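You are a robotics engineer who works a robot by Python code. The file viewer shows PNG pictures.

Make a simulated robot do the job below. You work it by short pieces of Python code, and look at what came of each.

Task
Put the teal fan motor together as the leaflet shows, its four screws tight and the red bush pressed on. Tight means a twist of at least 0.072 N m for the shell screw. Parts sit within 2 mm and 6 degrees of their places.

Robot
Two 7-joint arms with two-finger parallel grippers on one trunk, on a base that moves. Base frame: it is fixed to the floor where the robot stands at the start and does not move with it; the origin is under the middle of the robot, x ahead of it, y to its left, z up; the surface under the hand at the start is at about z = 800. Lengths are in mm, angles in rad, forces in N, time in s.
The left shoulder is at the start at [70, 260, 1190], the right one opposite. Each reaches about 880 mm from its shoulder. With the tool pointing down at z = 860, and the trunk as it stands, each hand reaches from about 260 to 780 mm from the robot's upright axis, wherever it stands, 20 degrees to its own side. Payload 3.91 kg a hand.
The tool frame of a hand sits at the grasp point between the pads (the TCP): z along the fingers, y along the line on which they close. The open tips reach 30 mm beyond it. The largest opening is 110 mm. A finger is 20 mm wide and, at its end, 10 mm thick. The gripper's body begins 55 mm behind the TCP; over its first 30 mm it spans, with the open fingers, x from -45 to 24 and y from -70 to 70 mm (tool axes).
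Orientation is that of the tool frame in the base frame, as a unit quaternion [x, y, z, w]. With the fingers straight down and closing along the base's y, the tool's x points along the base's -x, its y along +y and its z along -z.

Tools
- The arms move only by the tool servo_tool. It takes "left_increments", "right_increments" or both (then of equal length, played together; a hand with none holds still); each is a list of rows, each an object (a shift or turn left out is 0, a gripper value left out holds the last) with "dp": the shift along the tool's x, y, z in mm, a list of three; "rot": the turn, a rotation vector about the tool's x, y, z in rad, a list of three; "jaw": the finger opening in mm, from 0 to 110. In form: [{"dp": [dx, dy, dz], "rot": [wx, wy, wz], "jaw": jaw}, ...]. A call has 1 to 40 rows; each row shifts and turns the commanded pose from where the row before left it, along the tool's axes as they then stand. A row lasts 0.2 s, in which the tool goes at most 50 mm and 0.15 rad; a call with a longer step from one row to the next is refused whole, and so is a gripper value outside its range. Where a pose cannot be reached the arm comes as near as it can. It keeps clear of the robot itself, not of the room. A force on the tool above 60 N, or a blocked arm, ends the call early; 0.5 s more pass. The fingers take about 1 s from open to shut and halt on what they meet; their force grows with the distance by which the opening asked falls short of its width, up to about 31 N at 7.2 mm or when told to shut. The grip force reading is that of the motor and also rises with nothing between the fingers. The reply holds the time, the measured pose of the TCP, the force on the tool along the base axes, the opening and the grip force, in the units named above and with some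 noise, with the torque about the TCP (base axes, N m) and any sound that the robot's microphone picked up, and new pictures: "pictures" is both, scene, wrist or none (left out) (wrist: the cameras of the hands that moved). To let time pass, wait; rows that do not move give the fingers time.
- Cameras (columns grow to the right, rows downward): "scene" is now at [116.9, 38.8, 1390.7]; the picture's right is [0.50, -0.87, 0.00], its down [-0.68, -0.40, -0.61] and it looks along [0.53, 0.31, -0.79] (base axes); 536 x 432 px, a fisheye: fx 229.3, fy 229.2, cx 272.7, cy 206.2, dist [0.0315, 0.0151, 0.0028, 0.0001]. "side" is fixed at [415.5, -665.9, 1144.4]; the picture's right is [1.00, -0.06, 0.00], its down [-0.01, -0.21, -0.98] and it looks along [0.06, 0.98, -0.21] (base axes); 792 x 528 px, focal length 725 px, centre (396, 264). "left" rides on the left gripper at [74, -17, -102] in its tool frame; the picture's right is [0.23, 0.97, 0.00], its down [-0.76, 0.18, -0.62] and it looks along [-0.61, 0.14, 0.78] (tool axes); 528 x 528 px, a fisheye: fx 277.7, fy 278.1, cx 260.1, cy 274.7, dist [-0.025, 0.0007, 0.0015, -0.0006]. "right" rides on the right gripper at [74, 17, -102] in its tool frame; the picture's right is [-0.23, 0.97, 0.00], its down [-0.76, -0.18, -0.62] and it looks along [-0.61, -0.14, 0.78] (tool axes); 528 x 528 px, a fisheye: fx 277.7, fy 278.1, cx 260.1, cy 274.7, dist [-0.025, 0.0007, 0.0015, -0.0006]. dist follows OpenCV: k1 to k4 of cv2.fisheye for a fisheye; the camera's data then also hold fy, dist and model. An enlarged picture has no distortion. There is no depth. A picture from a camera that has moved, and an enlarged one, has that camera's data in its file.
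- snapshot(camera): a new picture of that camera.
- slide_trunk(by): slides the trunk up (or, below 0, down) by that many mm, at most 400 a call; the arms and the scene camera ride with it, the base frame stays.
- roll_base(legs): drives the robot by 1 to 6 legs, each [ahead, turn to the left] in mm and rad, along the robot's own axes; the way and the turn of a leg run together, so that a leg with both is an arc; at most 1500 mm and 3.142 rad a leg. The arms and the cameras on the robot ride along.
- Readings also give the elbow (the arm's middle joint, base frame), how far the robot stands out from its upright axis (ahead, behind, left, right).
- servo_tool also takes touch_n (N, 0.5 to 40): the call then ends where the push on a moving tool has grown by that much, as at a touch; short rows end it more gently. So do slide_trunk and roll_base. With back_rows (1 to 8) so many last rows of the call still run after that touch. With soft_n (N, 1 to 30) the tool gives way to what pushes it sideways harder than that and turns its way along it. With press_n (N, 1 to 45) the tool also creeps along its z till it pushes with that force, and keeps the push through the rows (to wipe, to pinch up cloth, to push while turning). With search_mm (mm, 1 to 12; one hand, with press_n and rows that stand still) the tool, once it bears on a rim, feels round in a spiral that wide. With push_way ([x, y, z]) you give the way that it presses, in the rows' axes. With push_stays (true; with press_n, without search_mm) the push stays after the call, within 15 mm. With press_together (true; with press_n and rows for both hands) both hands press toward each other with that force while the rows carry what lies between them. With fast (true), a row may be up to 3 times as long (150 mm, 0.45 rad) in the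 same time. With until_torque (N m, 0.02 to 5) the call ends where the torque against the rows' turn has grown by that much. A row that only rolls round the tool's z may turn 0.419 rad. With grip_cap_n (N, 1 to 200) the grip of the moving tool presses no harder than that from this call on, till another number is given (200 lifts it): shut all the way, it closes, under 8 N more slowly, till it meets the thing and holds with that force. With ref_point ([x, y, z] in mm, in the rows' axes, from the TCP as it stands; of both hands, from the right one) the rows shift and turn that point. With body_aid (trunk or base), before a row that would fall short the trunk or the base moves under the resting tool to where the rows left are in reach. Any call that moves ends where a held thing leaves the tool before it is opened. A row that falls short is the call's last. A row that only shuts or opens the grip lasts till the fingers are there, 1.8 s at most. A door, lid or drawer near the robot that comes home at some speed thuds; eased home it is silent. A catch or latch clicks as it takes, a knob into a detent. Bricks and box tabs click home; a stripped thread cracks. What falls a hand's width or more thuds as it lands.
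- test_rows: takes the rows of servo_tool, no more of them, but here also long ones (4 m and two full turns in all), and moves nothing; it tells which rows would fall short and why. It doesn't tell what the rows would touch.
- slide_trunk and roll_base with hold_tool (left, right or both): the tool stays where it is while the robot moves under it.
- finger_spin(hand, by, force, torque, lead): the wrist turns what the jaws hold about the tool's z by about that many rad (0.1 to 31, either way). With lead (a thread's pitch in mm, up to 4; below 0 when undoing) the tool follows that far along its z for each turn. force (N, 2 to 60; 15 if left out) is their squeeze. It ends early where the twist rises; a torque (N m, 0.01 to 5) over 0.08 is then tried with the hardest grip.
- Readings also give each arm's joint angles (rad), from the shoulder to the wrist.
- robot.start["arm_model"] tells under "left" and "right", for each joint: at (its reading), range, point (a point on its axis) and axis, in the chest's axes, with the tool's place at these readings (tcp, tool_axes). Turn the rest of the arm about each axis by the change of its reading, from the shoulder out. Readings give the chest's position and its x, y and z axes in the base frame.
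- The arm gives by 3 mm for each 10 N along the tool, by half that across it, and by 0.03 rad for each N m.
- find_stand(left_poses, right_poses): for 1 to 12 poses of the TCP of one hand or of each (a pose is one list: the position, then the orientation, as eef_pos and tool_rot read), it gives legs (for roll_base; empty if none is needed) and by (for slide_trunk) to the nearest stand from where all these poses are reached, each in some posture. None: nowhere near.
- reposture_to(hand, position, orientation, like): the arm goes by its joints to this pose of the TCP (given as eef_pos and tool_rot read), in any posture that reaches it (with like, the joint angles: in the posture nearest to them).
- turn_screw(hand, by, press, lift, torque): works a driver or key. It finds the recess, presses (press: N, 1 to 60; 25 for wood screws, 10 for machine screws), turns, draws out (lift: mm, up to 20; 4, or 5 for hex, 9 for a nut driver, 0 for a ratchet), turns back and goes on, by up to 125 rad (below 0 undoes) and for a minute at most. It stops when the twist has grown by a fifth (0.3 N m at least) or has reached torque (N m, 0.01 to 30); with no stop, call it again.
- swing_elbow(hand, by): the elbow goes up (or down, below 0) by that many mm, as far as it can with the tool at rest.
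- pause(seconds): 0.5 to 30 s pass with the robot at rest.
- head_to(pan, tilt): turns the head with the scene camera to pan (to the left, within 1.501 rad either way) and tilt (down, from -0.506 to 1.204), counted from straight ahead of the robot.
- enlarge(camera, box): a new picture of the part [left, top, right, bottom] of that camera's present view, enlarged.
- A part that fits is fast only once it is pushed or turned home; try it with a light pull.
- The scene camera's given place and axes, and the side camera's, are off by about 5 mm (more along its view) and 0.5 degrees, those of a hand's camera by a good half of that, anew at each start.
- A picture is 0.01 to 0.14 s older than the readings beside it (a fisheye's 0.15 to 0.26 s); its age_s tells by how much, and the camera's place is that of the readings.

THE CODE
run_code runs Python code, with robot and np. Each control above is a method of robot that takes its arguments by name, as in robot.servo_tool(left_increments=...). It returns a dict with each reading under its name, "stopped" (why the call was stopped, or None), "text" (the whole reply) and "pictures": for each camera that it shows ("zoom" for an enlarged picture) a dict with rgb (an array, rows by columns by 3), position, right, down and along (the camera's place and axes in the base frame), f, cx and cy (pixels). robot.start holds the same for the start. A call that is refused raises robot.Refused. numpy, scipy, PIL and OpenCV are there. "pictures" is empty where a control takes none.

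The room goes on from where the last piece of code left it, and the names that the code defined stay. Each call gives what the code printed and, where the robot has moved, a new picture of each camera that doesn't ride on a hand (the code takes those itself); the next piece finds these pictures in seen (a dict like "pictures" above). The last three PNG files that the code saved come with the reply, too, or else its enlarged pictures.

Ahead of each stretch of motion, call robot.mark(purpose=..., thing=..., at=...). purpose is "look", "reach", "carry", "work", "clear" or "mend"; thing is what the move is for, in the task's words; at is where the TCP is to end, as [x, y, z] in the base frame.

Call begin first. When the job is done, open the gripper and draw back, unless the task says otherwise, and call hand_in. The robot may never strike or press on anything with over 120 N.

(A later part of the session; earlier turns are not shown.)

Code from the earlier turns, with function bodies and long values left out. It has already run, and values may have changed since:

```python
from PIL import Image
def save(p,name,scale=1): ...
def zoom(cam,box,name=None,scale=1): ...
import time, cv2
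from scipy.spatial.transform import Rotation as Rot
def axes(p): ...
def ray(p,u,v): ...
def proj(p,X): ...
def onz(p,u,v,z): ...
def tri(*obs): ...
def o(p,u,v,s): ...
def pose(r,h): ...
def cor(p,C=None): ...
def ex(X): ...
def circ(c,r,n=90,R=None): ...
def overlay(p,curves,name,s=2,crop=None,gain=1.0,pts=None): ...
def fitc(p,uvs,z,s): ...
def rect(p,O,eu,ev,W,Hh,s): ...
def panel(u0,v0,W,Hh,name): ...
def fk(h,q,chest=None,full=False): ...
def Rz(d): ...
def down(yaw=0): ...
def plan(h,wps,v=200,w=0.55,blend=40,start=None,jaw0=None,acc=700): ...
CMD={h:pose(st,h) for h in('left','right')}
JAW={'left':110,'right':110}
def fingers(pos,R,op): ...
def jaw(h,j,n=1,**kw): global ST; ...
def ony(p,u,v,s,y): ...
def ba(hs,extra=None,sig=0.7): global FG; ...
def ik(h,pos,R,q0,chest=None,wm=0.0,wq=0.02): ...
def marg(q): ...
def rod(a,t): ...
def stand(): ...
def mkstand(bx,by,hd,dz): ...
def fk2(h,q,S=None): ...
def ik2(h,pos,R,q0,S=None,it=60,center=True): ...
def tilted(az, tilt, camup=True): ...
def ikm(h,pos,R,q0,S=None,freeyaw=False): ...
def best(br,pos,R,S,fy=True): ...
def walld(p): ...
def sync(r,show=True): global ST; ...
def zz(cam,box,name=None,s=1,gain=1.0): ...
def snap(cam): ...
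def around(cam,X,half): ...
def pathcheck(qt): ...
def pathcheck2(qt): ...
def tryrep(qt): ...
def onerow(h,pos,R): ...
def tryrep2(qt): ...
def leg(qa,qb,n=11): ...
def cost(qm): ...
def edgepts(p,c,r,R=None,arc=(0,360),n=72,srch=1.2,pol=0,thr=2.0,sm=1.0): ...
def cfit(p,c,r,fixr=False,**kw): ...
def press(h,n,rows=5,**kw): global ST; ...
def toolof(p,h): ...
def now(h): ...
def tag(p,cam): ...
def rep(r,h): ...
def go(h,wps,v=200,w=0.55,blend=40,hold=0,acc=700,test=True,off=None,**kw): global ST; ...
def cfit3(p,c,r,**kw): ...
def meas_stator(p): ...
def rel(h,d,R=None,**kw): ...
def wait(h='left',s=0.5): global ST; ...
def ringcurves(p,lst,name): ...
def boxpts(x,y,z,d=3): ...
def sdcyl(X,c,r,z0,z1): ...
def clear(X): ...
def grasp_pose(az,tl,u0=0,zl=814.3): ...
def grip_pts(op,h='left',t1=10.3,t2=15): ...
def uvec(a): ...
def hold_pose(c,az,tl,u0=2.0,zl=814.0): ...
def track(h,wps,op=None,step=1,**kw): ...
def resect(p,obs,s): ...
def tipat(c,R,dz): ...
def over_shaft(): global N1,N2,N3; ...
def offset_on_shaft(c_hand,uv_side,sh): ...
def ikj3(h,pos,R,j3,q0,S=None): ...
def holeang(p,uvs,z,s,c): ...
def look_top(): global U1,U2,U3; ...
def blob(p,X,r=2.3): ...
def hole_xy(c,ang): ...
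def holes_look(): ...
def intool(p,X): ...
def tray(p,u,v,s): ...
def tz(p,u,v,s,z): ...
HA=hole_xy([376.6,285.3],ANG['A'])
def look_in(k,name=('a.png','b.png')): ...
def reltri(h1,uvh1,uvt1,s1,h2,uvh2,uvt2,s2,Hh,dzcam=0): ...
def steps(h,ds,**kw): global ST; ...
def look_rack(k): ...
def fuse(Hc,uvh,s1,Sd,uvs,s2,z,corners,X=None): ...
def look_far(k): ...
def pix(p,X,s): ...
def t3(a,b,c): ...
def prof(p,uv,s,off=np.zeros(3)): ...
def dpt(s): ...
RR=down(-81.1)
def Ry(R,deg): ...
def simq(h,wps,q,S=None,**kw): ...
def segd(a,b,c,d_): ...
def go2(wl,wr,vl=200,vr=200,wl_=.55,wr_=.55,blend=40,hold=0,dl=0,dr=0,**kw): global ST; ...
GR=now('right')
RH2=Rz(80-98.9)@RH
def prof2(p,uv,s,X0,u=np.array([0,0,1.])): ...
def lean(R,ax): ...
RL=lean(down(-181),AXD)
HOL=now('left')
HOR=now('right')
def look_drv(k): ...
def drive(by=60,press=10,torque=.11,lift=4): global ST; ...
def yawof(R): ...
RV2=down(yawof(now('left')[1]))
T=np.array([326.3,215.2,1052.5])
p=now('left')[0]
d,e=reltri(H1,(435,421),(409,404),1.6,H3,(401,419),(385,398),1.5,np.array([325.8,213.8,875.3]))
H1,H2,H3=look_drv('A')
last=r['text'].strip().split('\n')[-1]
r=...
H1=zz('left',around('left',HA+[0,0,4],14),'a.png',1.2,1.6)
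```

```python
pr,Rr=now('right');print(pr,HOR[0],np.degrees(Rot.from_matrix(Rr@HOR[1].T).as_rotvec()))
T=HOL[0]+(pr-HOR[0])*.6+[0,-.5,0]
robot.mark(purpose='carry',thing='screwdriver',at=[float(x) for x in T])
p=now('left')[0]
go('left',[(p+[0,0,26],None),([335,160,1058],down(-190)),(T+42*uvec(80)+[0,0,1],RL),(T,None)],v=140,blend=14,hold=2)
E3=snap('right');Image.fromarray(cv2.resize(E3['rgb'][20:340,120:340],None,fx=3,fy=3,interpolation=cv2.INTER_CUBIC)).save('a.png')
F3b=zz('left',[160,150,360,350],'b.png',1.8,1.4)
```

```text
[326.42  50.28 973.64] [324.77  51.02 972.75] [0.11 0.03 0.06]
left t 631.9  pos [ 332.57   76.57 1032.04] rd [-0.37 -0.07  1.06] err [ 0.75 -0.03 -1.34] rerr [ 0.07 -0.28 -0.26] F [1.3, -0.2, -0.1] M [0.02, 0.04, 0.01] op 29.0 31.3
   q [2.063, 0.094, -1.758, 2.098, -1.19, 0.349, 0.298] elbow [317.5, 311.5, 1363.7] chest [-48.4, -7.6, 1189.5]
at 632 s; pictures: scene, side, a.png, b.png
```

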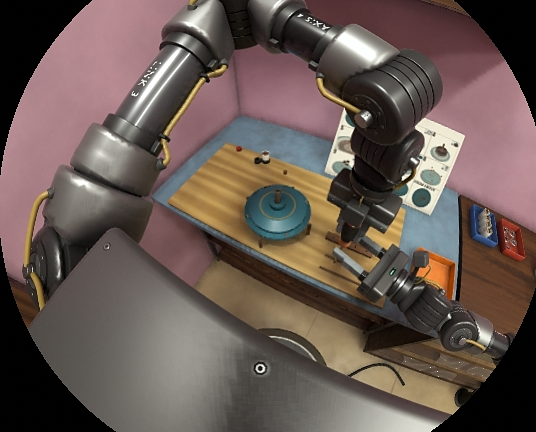

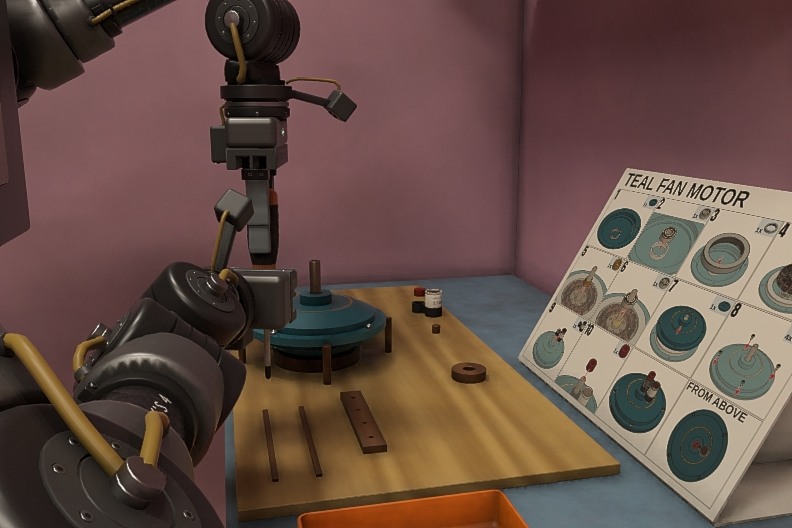

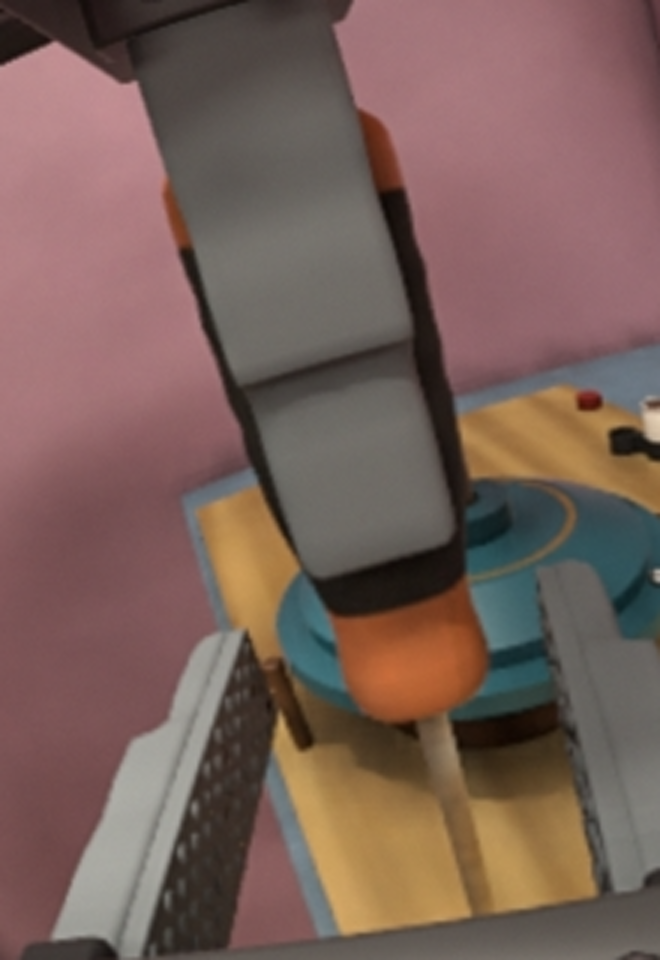

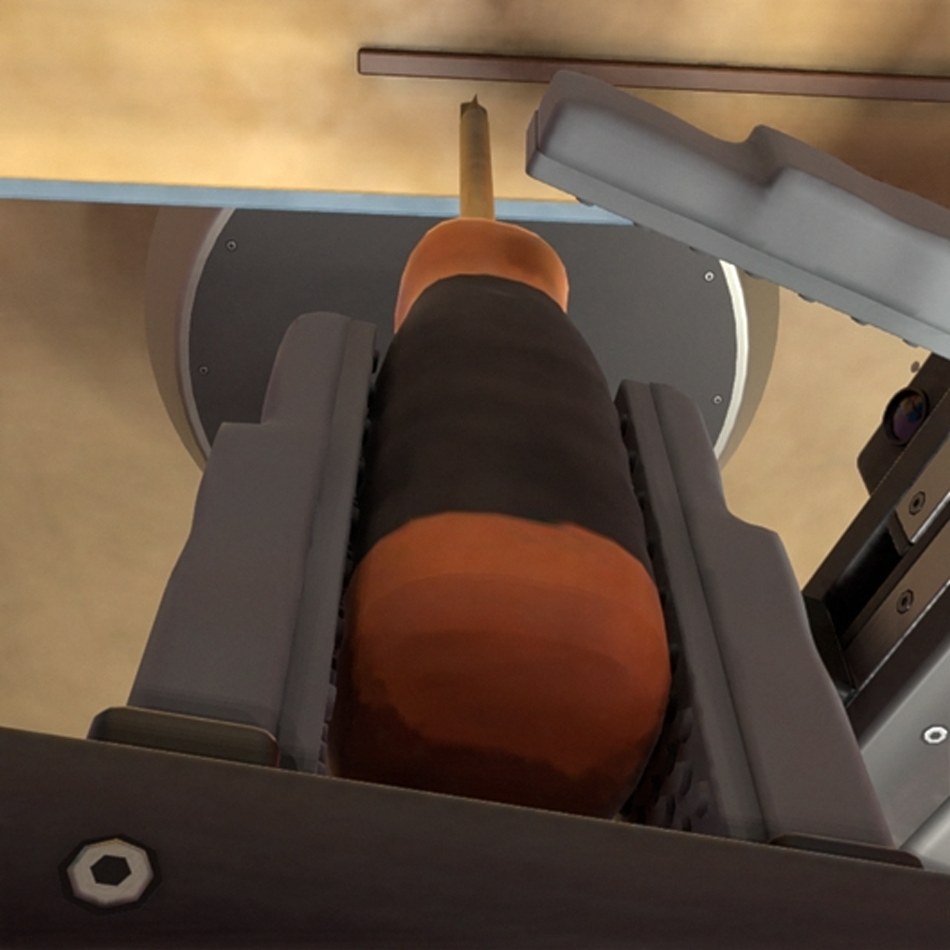

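```python
robot.mark(purpose='reach',thing='screwdriver',at=[328,51,974])
r=robot.servo_tool(right_increments=[{'dp':[0,2,1],'jaw':38},{'jaw':0},{'dp':[0,0,0]}]);ST=r;JAW['right']=0;rep(r,'right');print(r['left_force'])
E3=snap('right');Image.fromarray(cv2.resize(E3['rgb'][20:340,120:340],None,fx=2.5,fy=2.5,interpolation=cv2.INTER_CUBIC)).save('a.png')
E2=zz('scene',around('scene',[331,74,975],25),'b.png',1.5,1.6)
```

```text
right t 632.8  pos [328.15  51.26 974.7 ] rd [-0.55 -0.66 -0.5 ] err [ 3.15  1.26 -0.3 ] rerr [-0.34 -0.07 -0.31] F [0.5, -0.8, -0.3] M [-0.01, -0.01, 0.02] op 26.5 30.8
   q [0.843, 0.714, -1.552, 2.328, 0.148, -0.323, -2.309] elbow [313.7, -446.3, 984.4] chest [-48.3, -7.3, 1189.5]
[-0.4, 0.4, 0.7]
at 633 s; pictures: scene, side, a.png, b.png
```

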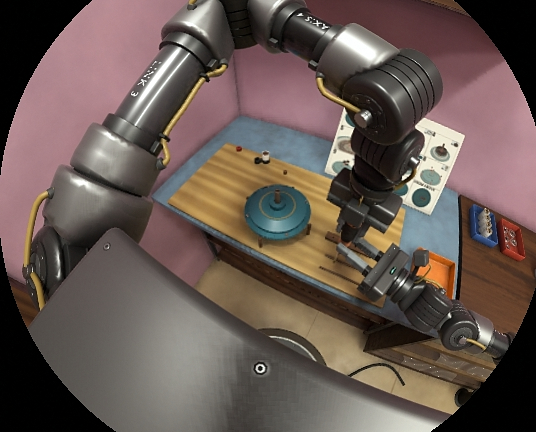

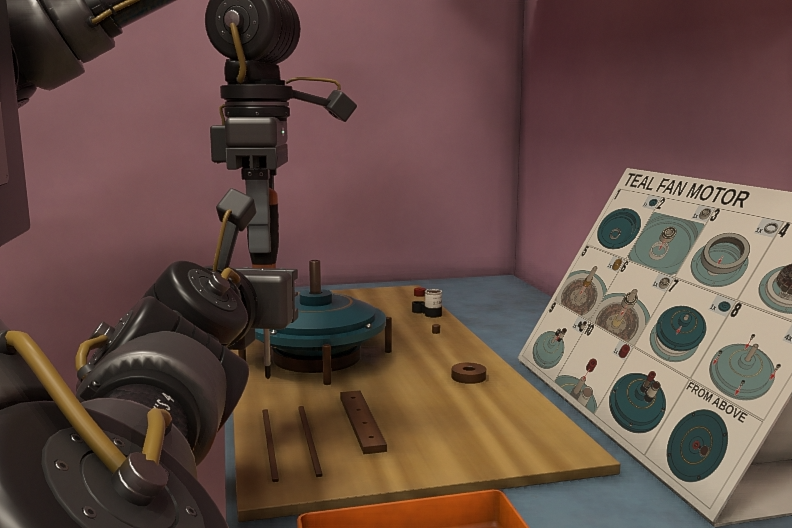

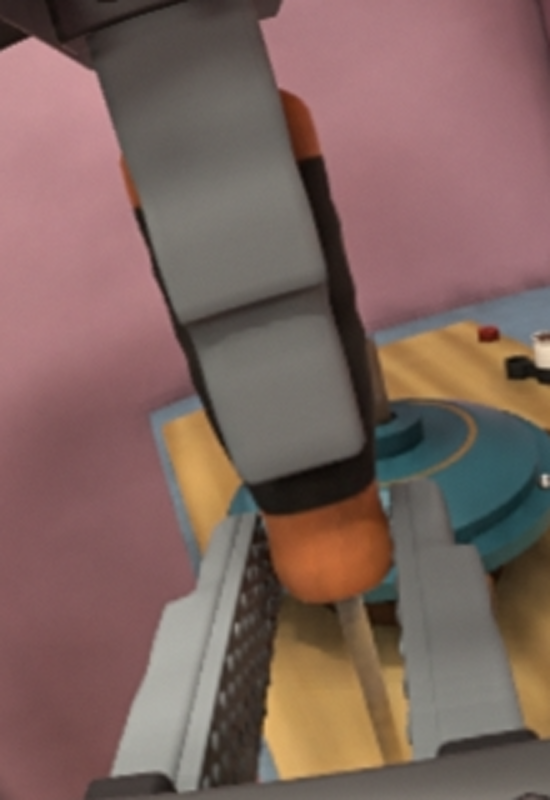

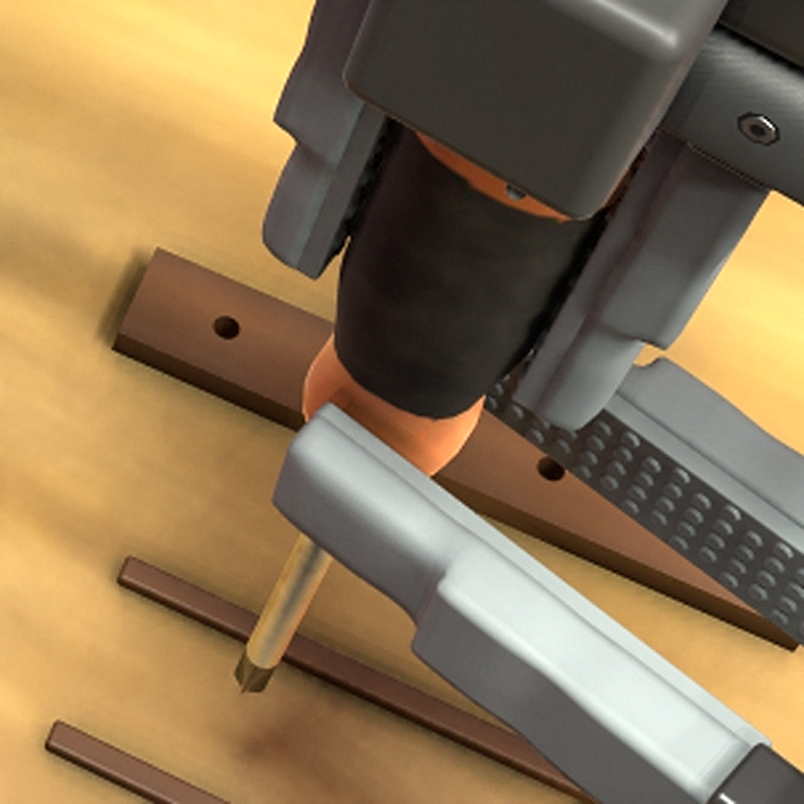

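```python
robot.mark(purpose='clear',thing='screwdriver',at=[333,77,1115])
jaw('left',52,1)
RCAP=down(-44.9);TC=np.array([537.5,502,880.])
p=now('left')[0];CMD['right']=(now('right')[0],RH2)
robot.mark(purpose='carry',thing='screwdriver',at=[353.8,38.5,851])
go2([(p+[0,0,88],None),([400,230,1115],down(-140)),([510,455,1000],down(-60),44),(TC+[0,0,50],RCAP,40),(TC,None)],
    [(GR[0]+[0,1.5,55],RR),(GR[0]+[0,1.5,9],None)],vl=200,vr=160,wl_=.65,wr_=.55,blend=30,hold=2,dr=7)
H2=zz('side',[240,370,345,495],'b.png',1.2,1.6)
H1=zz('right',around('right',dpt(115),110),'a.png',1.4,1.3)
C1=zz('left',around('left',[545,493,830],70),'c.png',2,1.8)
```

```text
left t 633.6  pos [ 332.19   76.28 1031.79] rd [-0.39 -0.18  1.11] err [ 0.37 -0.31 -1.59] rerr [ 0.09 -0.24 -0.25] F [-0.6, 0.2, 0.3] M [-0.02, 0.01, 0.02] op 52.3 0.0
   q [2.063, 0.091, -1.756, 2.098, -1.19, 0.349, 0.3] elbow [317.5, 311.5, 1363.7] chest [-48.2, -7.2, 1189.5]
{'left': 24, 'right': 24}
left t 639.2  pos [537.68 504.31 883.48] rd [-0.98 -1.21  1.22] err [0.18 2.31 3.48] rerr [ 0.23 -0.39 -0.15] F [-0.5, 0.2, -0.3] M [0.01, -0.03, -0.03] op 40.3 0.1
   q [1.705, 0.506, -2.241, 0.899, -1.141, 0.454, 1.103] elbow [301.2, 468.0, 1212.9] chest [-49.1, -6.8, 1187.6]
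right t 639.2  pos [352.78  37.6  858.83] rd [ 0.72 -0.2   0.27] err [-1.02 -1.17 -1.12] rerr [-0.5  -0.13 -0.31] F [0.2, 0.2, 0.3] M [-0.05, 0.02, 0.01] op 26.5 31.1
   q [1.71, -0.044, -1.993, 1.899, -1.131, 0.003, -1.243] elbow [422.8, -160.3, 1228.4] chest [-49.1, -6.8, 1187.6]
at 639 s; pictures: scene, side, b.png, a.png, c.png
```

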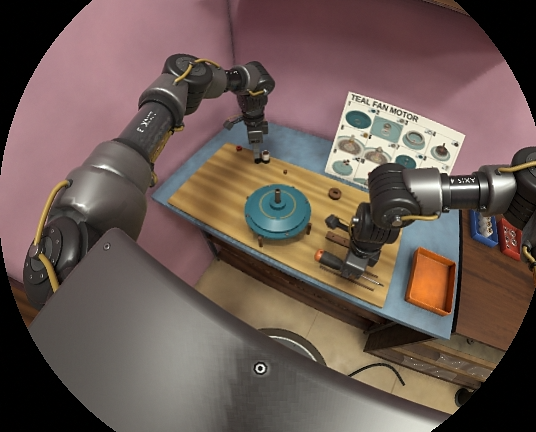

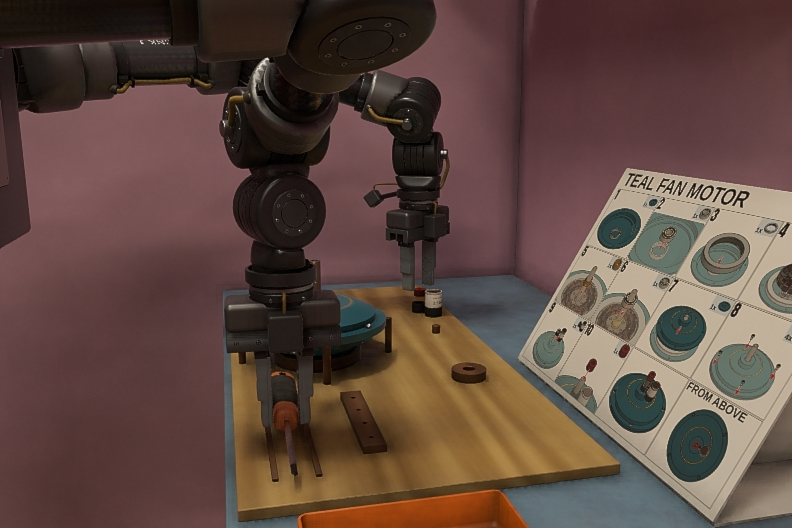

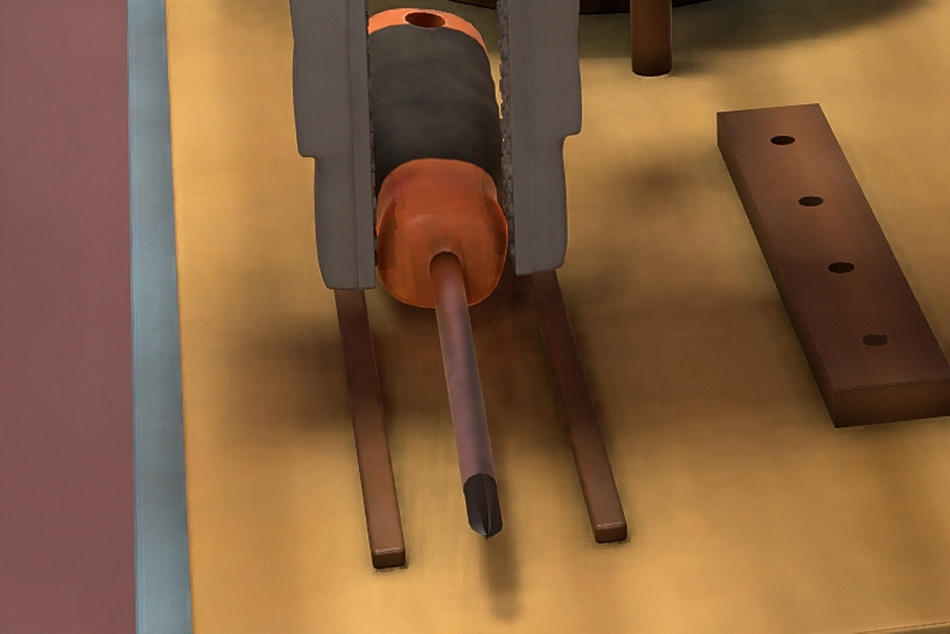

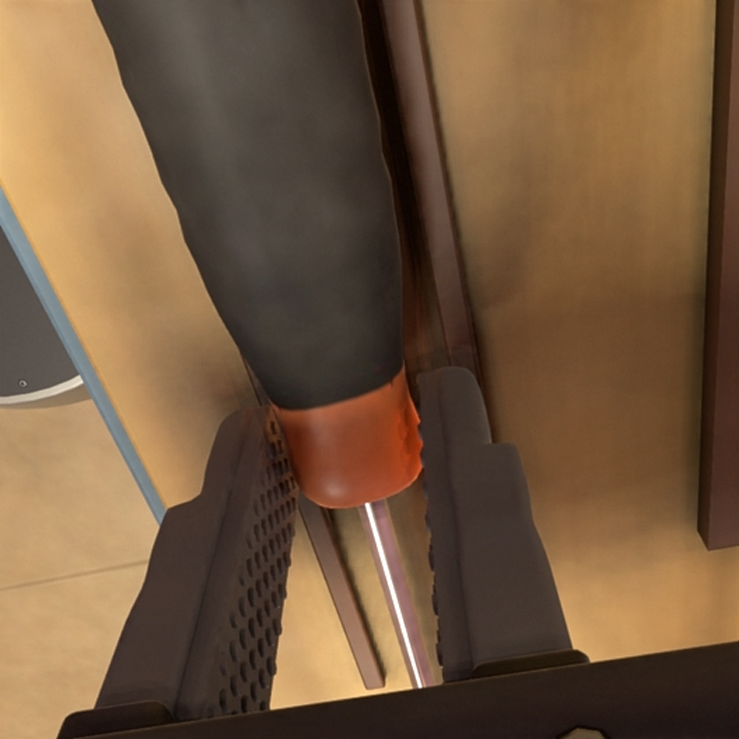

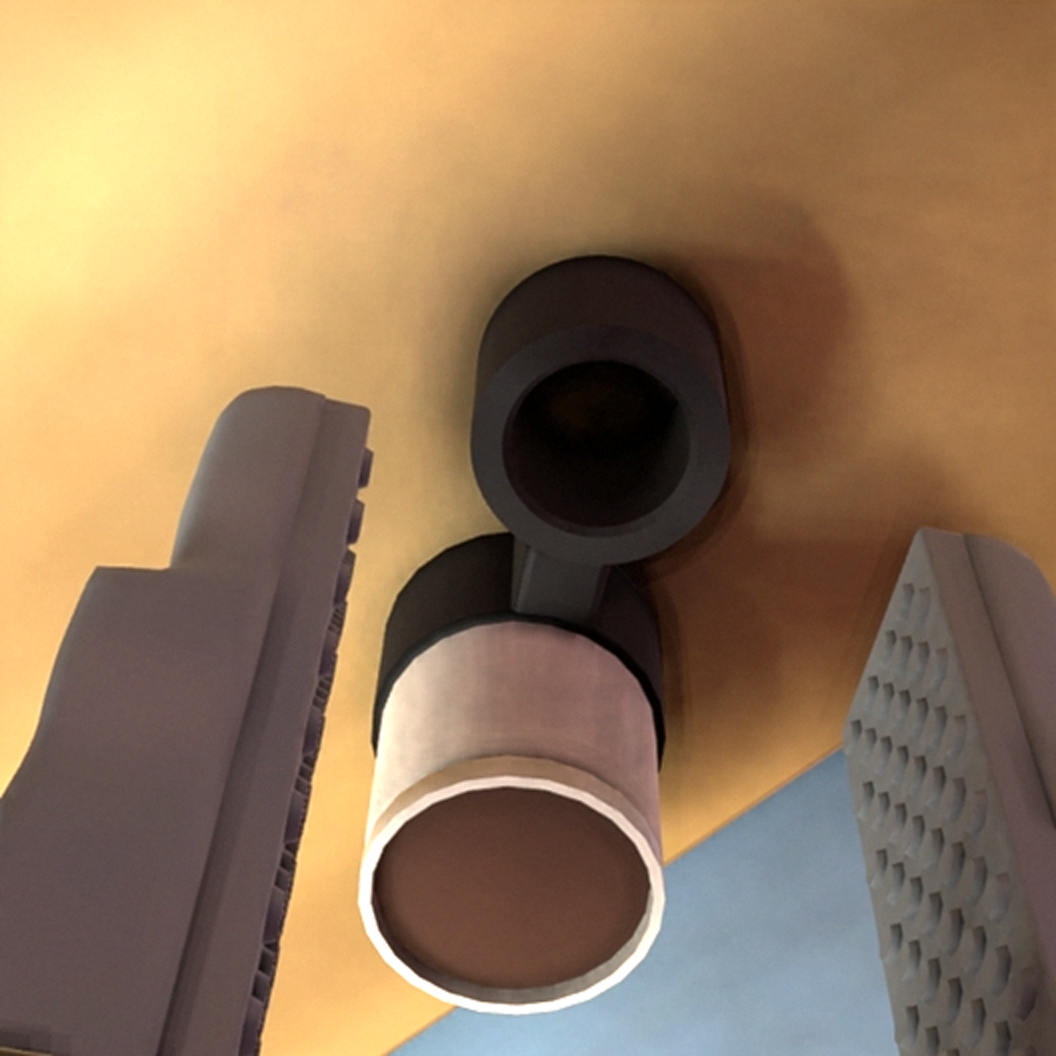

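```python
steps('right',[[.8,.3,-3],[0,0,-2]]+[[0,0,-1.5]]*4,touch_n=3)
print(now('right')[0])
H2=zz('side',[240,370,345,495],'a.png',1,1.6)
assert ST['stopped'] and now('right')[0][2]<854
robot.mark(purpose='clear',thing='screwdriver',at=[320,-30,1120])
jaw('right',46,1)
p=now('right')[0]
go('right',[(p+[0,0,80],None),([320,-30,1120],None)],v=220,blend=30)
H2=zz('side',[240,370,345,495],'b.png',1,1.6)
L1=zz('scene',[345,130,470,225],'c.png',2,1.2)
```

```text
right t 641.1 STOP pos [354.56  38.62 850.79] rd [-0.26 -1.12 -0.69] err [0.98 0.72 2.96] rerr [-0.55 -0.2  -0.34] F [0.5, -1.0, 1.0] M [-0.04, -0.01, 0.0] op 26.5 31.1
   q [1.691, -0.047, -2.007, 1.88, -1.124, -0.01, -1.257] elbow [421.5, -156.2, 1220.0] chest [-49.4, -6.8, 1187.6]
   >> stopped in row 6 (right hand): the force on the tool changed by as much as was asked; the commanded pose now lies on the row's line, as far along as the tool got
[354.56  38.62 850.79]
right t 641.6  pos [354.75  38.89 850.61] rd [-0.25 -1.09 -0.71] err [1.17 0.99 2.78] rerr [-0.56 -0.19 -0.33] F [0.3, 1.3, 0.8] M [-0.02, 0.0, -0.01] op 46.6 0.2
   q [1.691, -0.047, -2.007, 1.88, -1.124, -0.01, -1.258] elbow [421.5, -156.2, 1220.0] chest [-49.3, -6.7, 1187.6]
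right t 643.9  pos [ 319.19  -27.48 1118.62] rd [ 1.21 -0.02 -0.52] err [-0.81  2.52 -1.38] rerr [-0.49 -0.11 -0.33] F [0.2, 0.4, -0.2] M [0.01, 0.0, 0.01] op 46.6 0.0
   q [2.278, 0.223, -1.669, 2.194, -1.194, 0.592, -1.107] elbow [350.2, -270.9, 1430.7] chest [-49.2, -6.6, 1187.1]
at 644 s; pictures: scene, side, a.png, b.png, c.png
```

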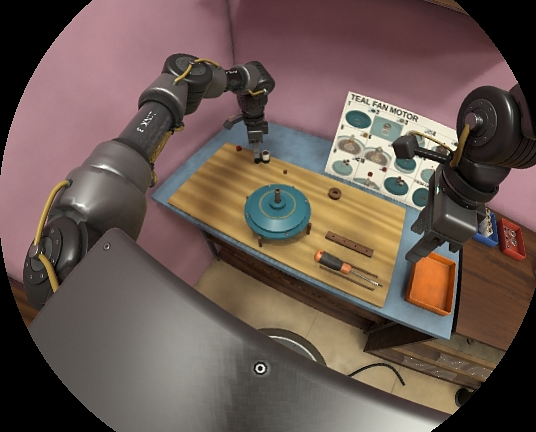

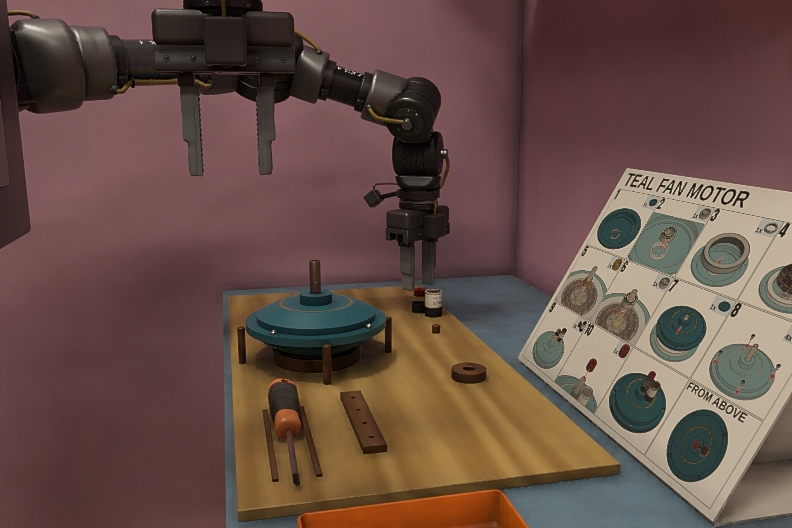

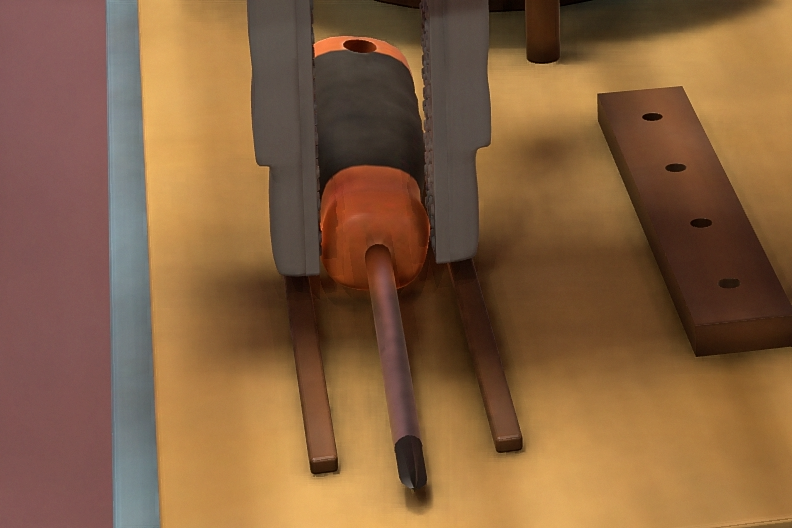

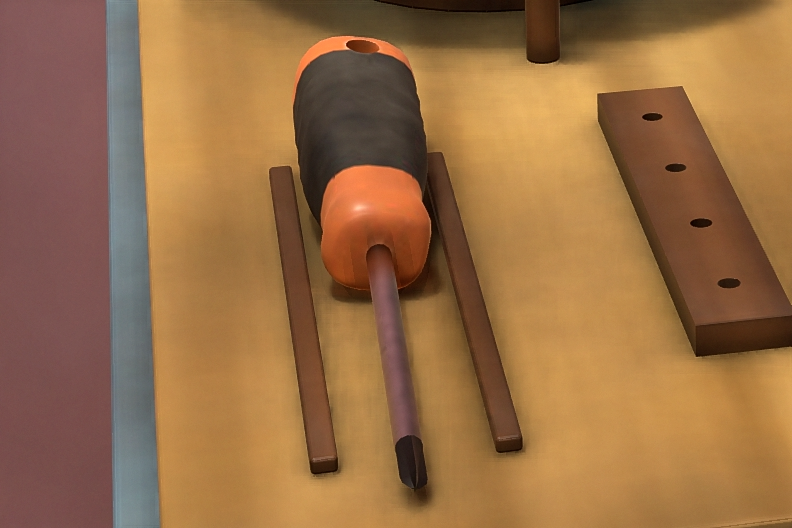

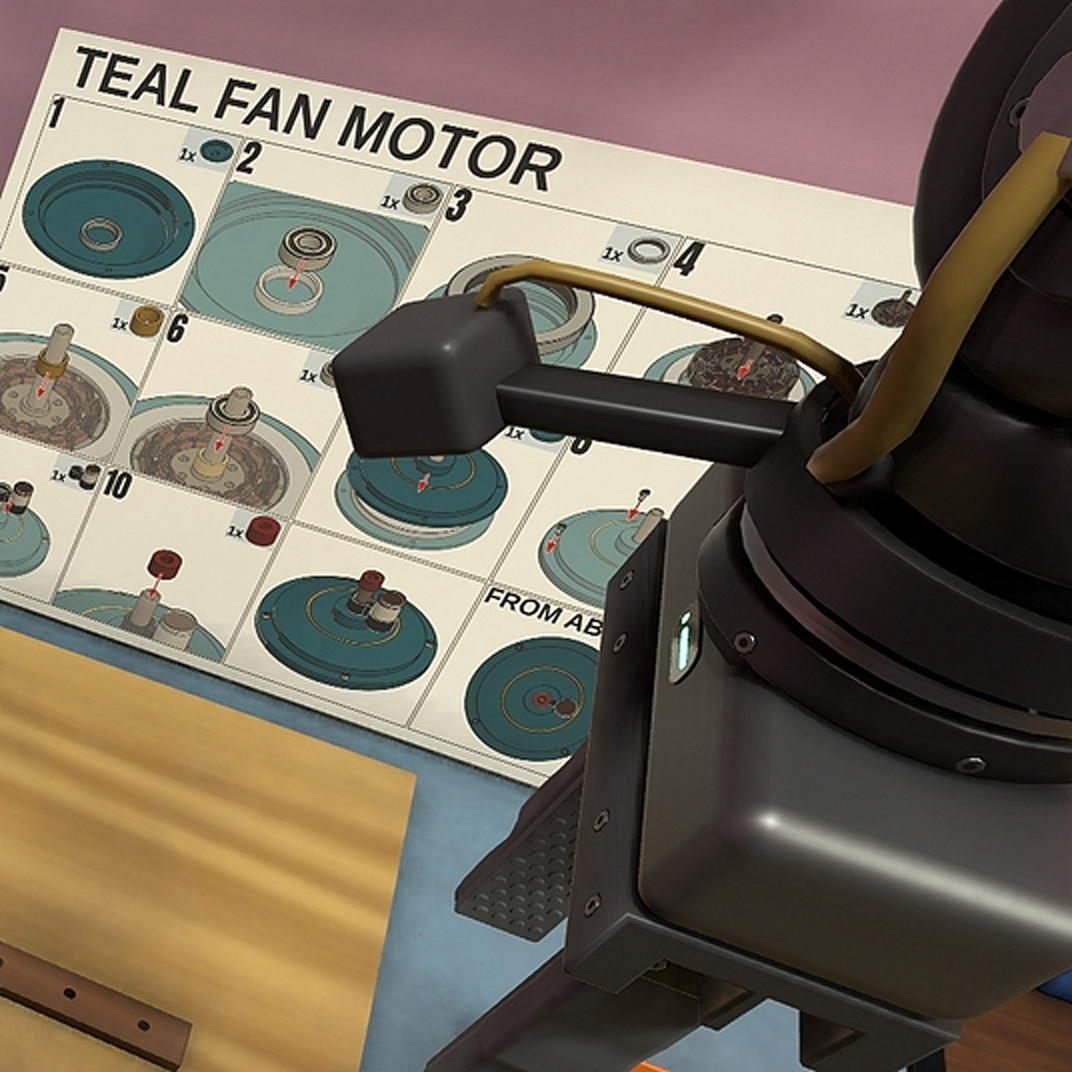

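```python
C1=zz('left',around('left',[545,493,830],70),None)
print(cfit(C1,[537.5,502,828.3],7.9));print(cfit(C1,[560,479,853.1],13.3))
print(onz(*o(cor(C1),597,449,2),828.3),onz(*o(cor(C1),512,893,2),853.1))
C2=zz('side',[390,255,465,325],'a.png',1.3,1.8)
zz('side',[600,350,740,490],'b.png',1.6,1.6)
zz('side',[520,310,620,420],'c.png',1.6,1.6);
```

```text
(array([538.22, 503.27, 828.3 ]), 8.4, 72, 0.11)
(array([560.84, 480.09, 853.1 ]), 12.52, 63, 0.02)
[538.48 502.98 828.3 ] [560.49 480.1  853.1 ]
at 644 s; pictures: a.png, b.png, c.png
```

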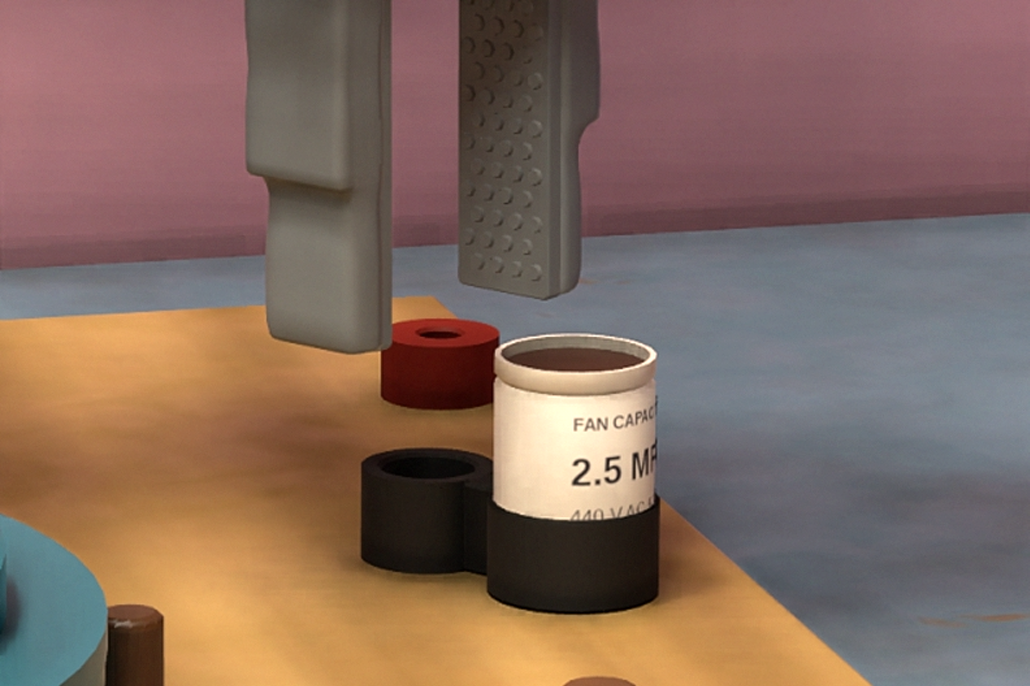

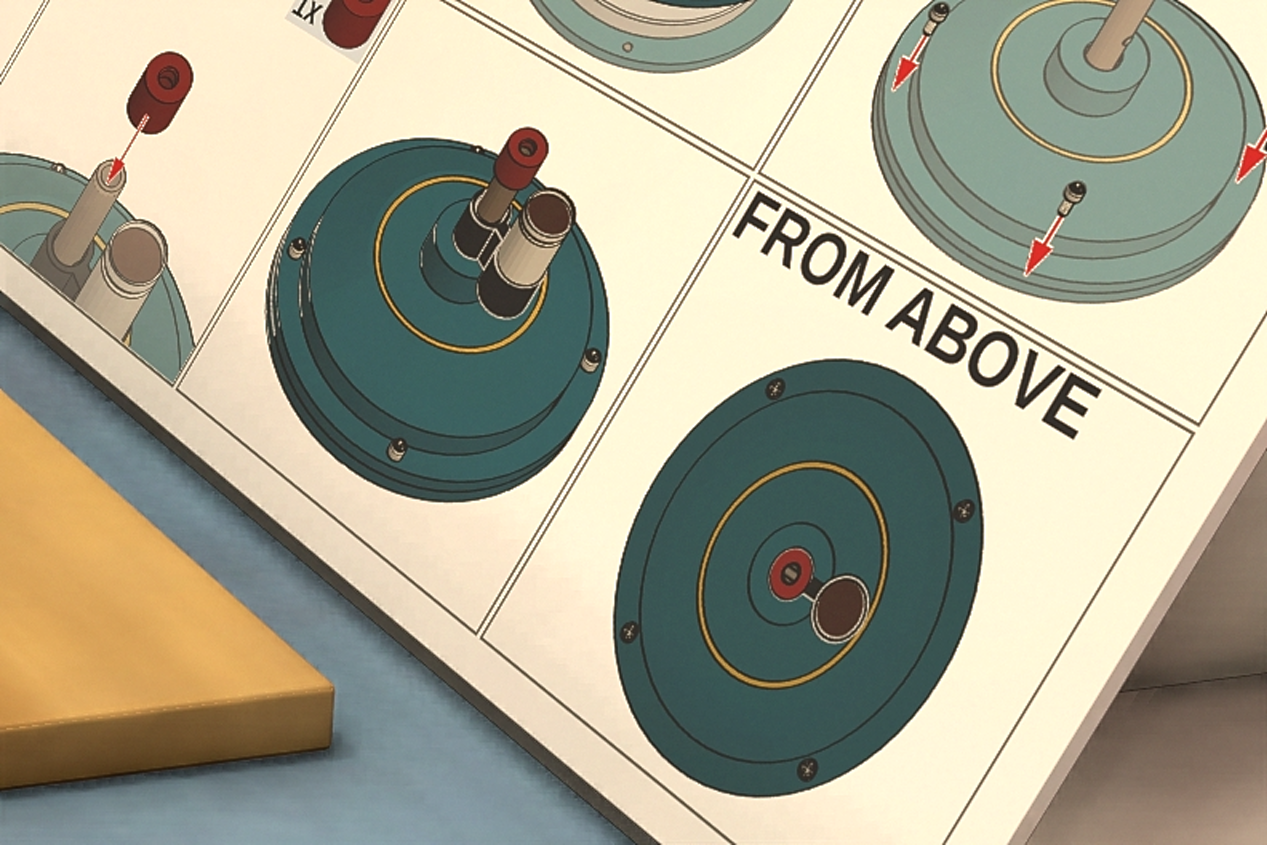

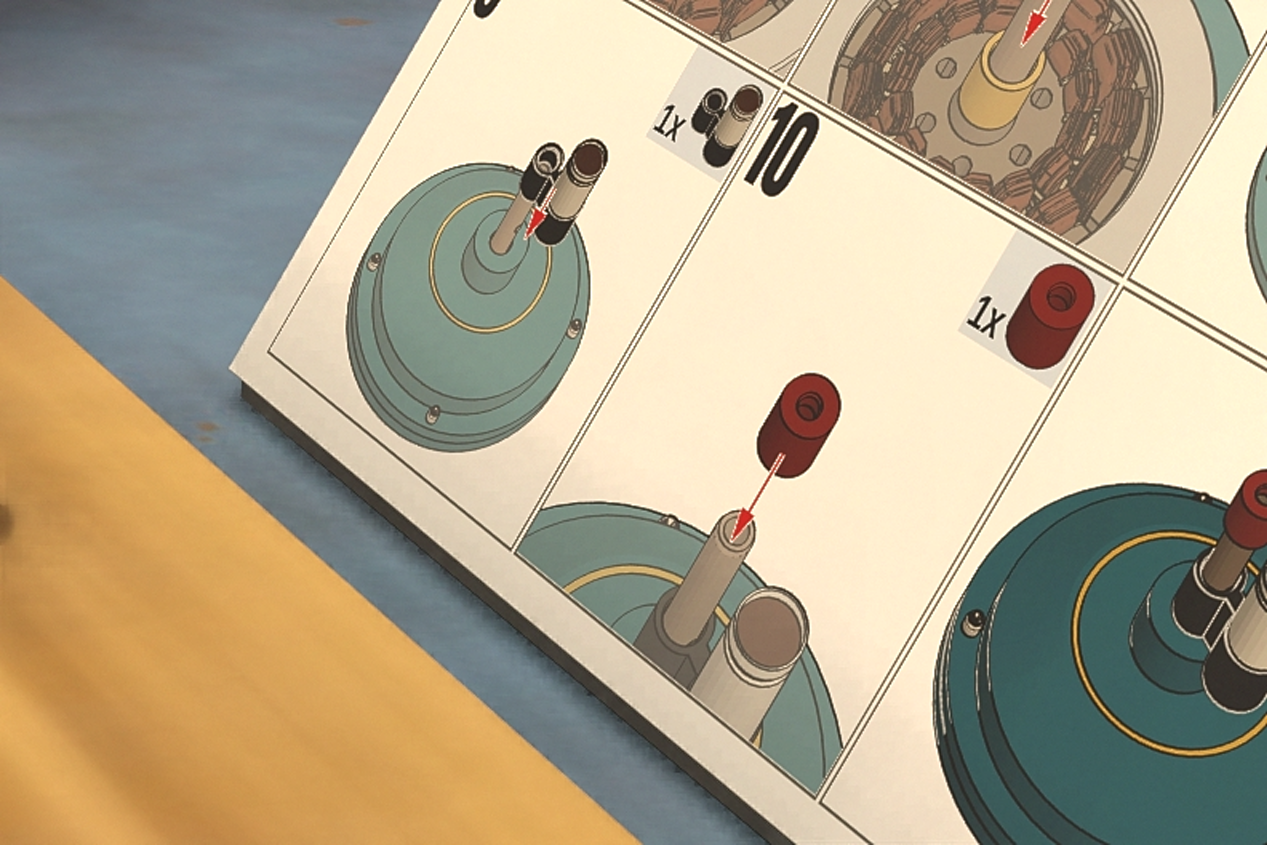

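```python
t=fuse(C1,(597,449),2,C2,(428,463),1.3,828.3,[((-10.3,21.2,28.2),(546,299)),((-10.3,-20.2,28.2),(391,348))])
assert abs(t[0])<5 and abs(t[1])<5 and 50<t[2]<60
robot.mark(purpose='reach',thing='capacitor holder',at=[538,503,846])
d=RCAP@(t-[1.0,.4,17.0]);p=now('left')[0]
go('left',[(p+[d[0],d[1],-14],None),(p+d,None,34)],v=110,blend=6)
jaw('left',0,2)
C1=zz('left',around('left',[545,493,830],70),'b.png',1.6,1.8)
C2=zz('side',[390,255,465,325],'a.png',1.2,1.8)
```

```text
X [537.73 501.83 828.3 ] hand off [-1.   -1.36 -1.09] res 0.64 in tool [-1.59 -0.44 54.19]
left t 645.3  pos [537.48 501.14 845.77] rd [ 0.62 -1.04  1.63] err [-1.32 -0.84 -0.62] rerr [ 0.27 -0.32 -0.11] F [-0.6, 0.2, -0.3] M [0.02, 0.02, -0.01] op 34.7 0.0
   q [1.621, 0.496, -2.194, 0.843, -1.122, 0.412, 1.08] elbow [306.6, 464.2, 1185.1] chest [-50.0, -6.6, 1186.2]
left t 646.2  pos [537.63 501.23 845.35] rd [ 0.57 -0.93  1.55] err [-1.17 -0.75 -1.04] rerr [ 0.27 -0.29 -0.11] F [1.0, 0.0, -0.1] M [0.0, -0.01, 0.02] op 21.8 30.9
   q [1.62, 0.494, -2.194, 0.841, -1.122, 0.414, 1.079] elbow [306.6, 464.2, 1185.1] chest [-50.0, -6.7, 1186.2]
at 646 s; pictures: scene, side, b.png, a.png
```

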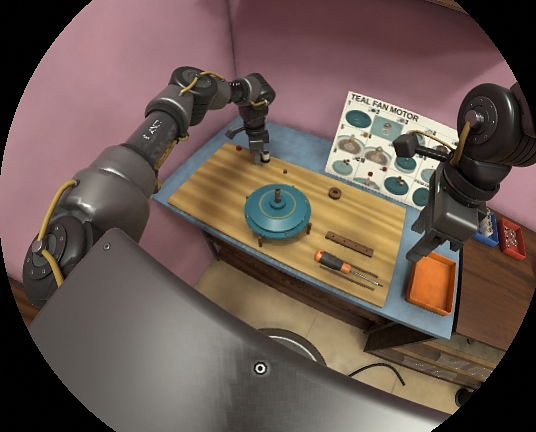

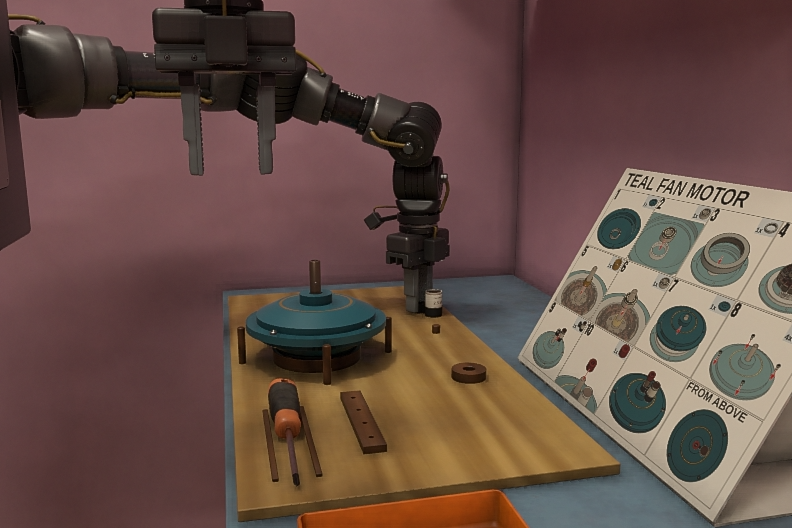

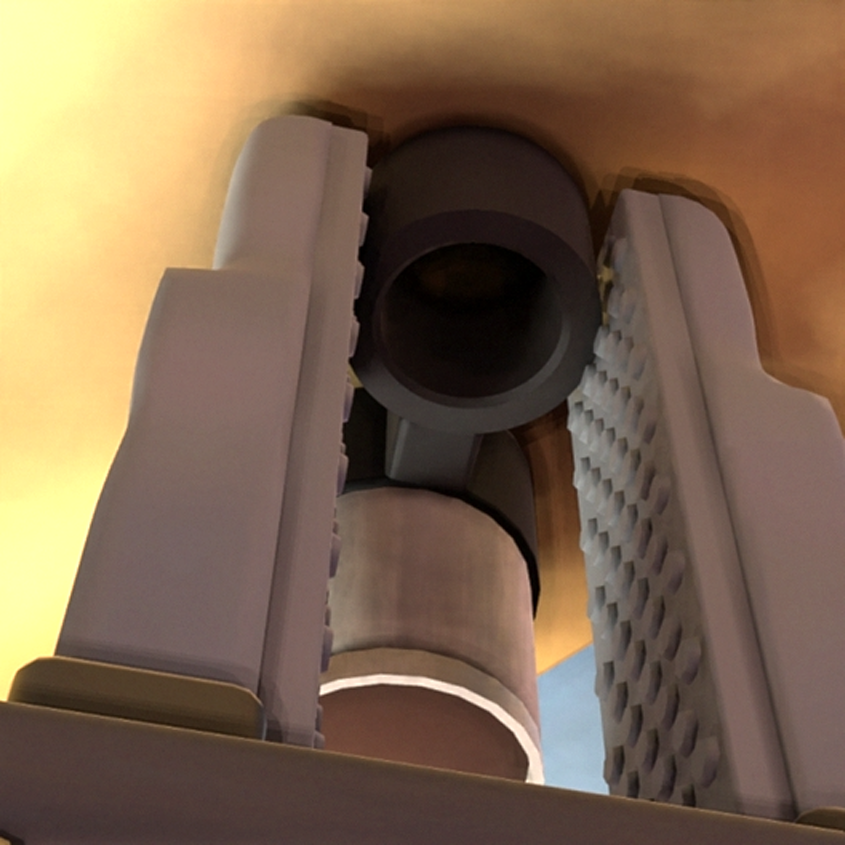

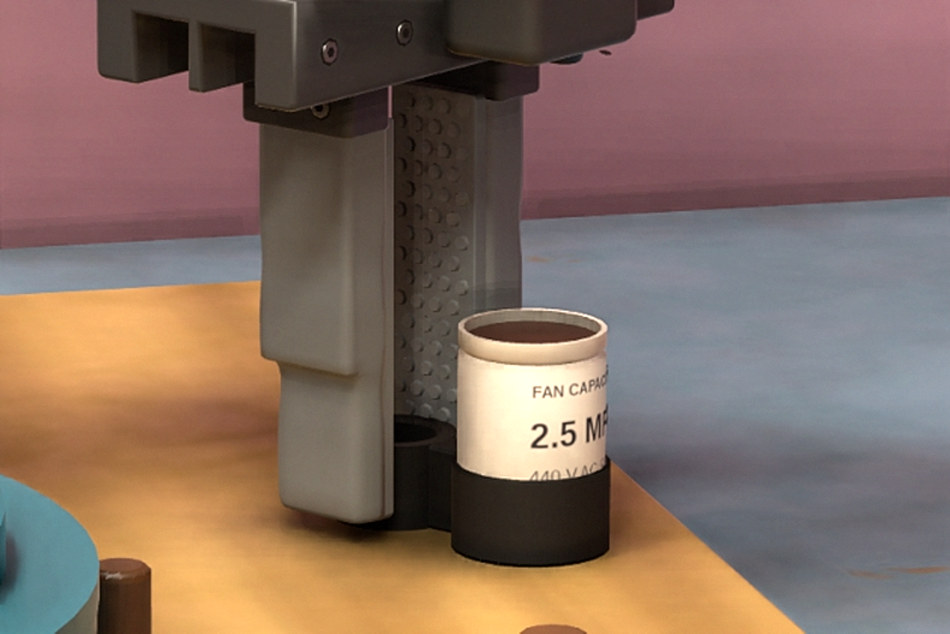

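```python
t=fuse(C1,(473,323),1.6,C2,(398,428),1.2,828.3,[((-10.3,-10.9,28.2),(392,514))])
print(yawof(now('left')[1]))
RP=down(-80.3);T=np.array([376.8,285.6,985.5])-RP@[t[0],t[1],0]
robot.mark(purpose='carry',thing='capacitor holder',at=[T[0],T[1],936])
p=now('left')[0]
go('left',[(p+[0,0,70],None),([470,410,1005],down(-62)),(T+[0,0,24],RP),(T,None)],v=190,blend=30,hold=2)
C1=zz('left',around('left',[376.5,285,950],55),'a.png',2,2.0)
C2=zz('side',[270,215,360,305],'b.png',1.4,2.0)
C3=zz('scene',around('scene',[376.5,285,950],22),'c.png',1.6,2.0)
```

```text
X [538.23 501.32 828.3 ] hand off [-0.79 -0.55 -0.34] res 1.04 in tool [-0.52  1.31 16.72]
-45.00906064824284
left t 649.2  pos [372.91 283.   984.28] rd [-2.01 -1.7   1.62] err [-2.51 -2.9  -1.22] rerr [ 0.14 -0.46 -0.17] F [-0.3, 0.6, -0.3] M [0.01, -0.02, 0.04] op 21.8 30.9
   q [2.028, 0.571, -2.018, 2.124, -1.215, 0.218, 1.539] elbow [262.7, 484.6, 1325.9] chest [-50.1, -8.1, 1188.7]
at 649 s; pictures: scene, side, a.png, b.png, c.png
```

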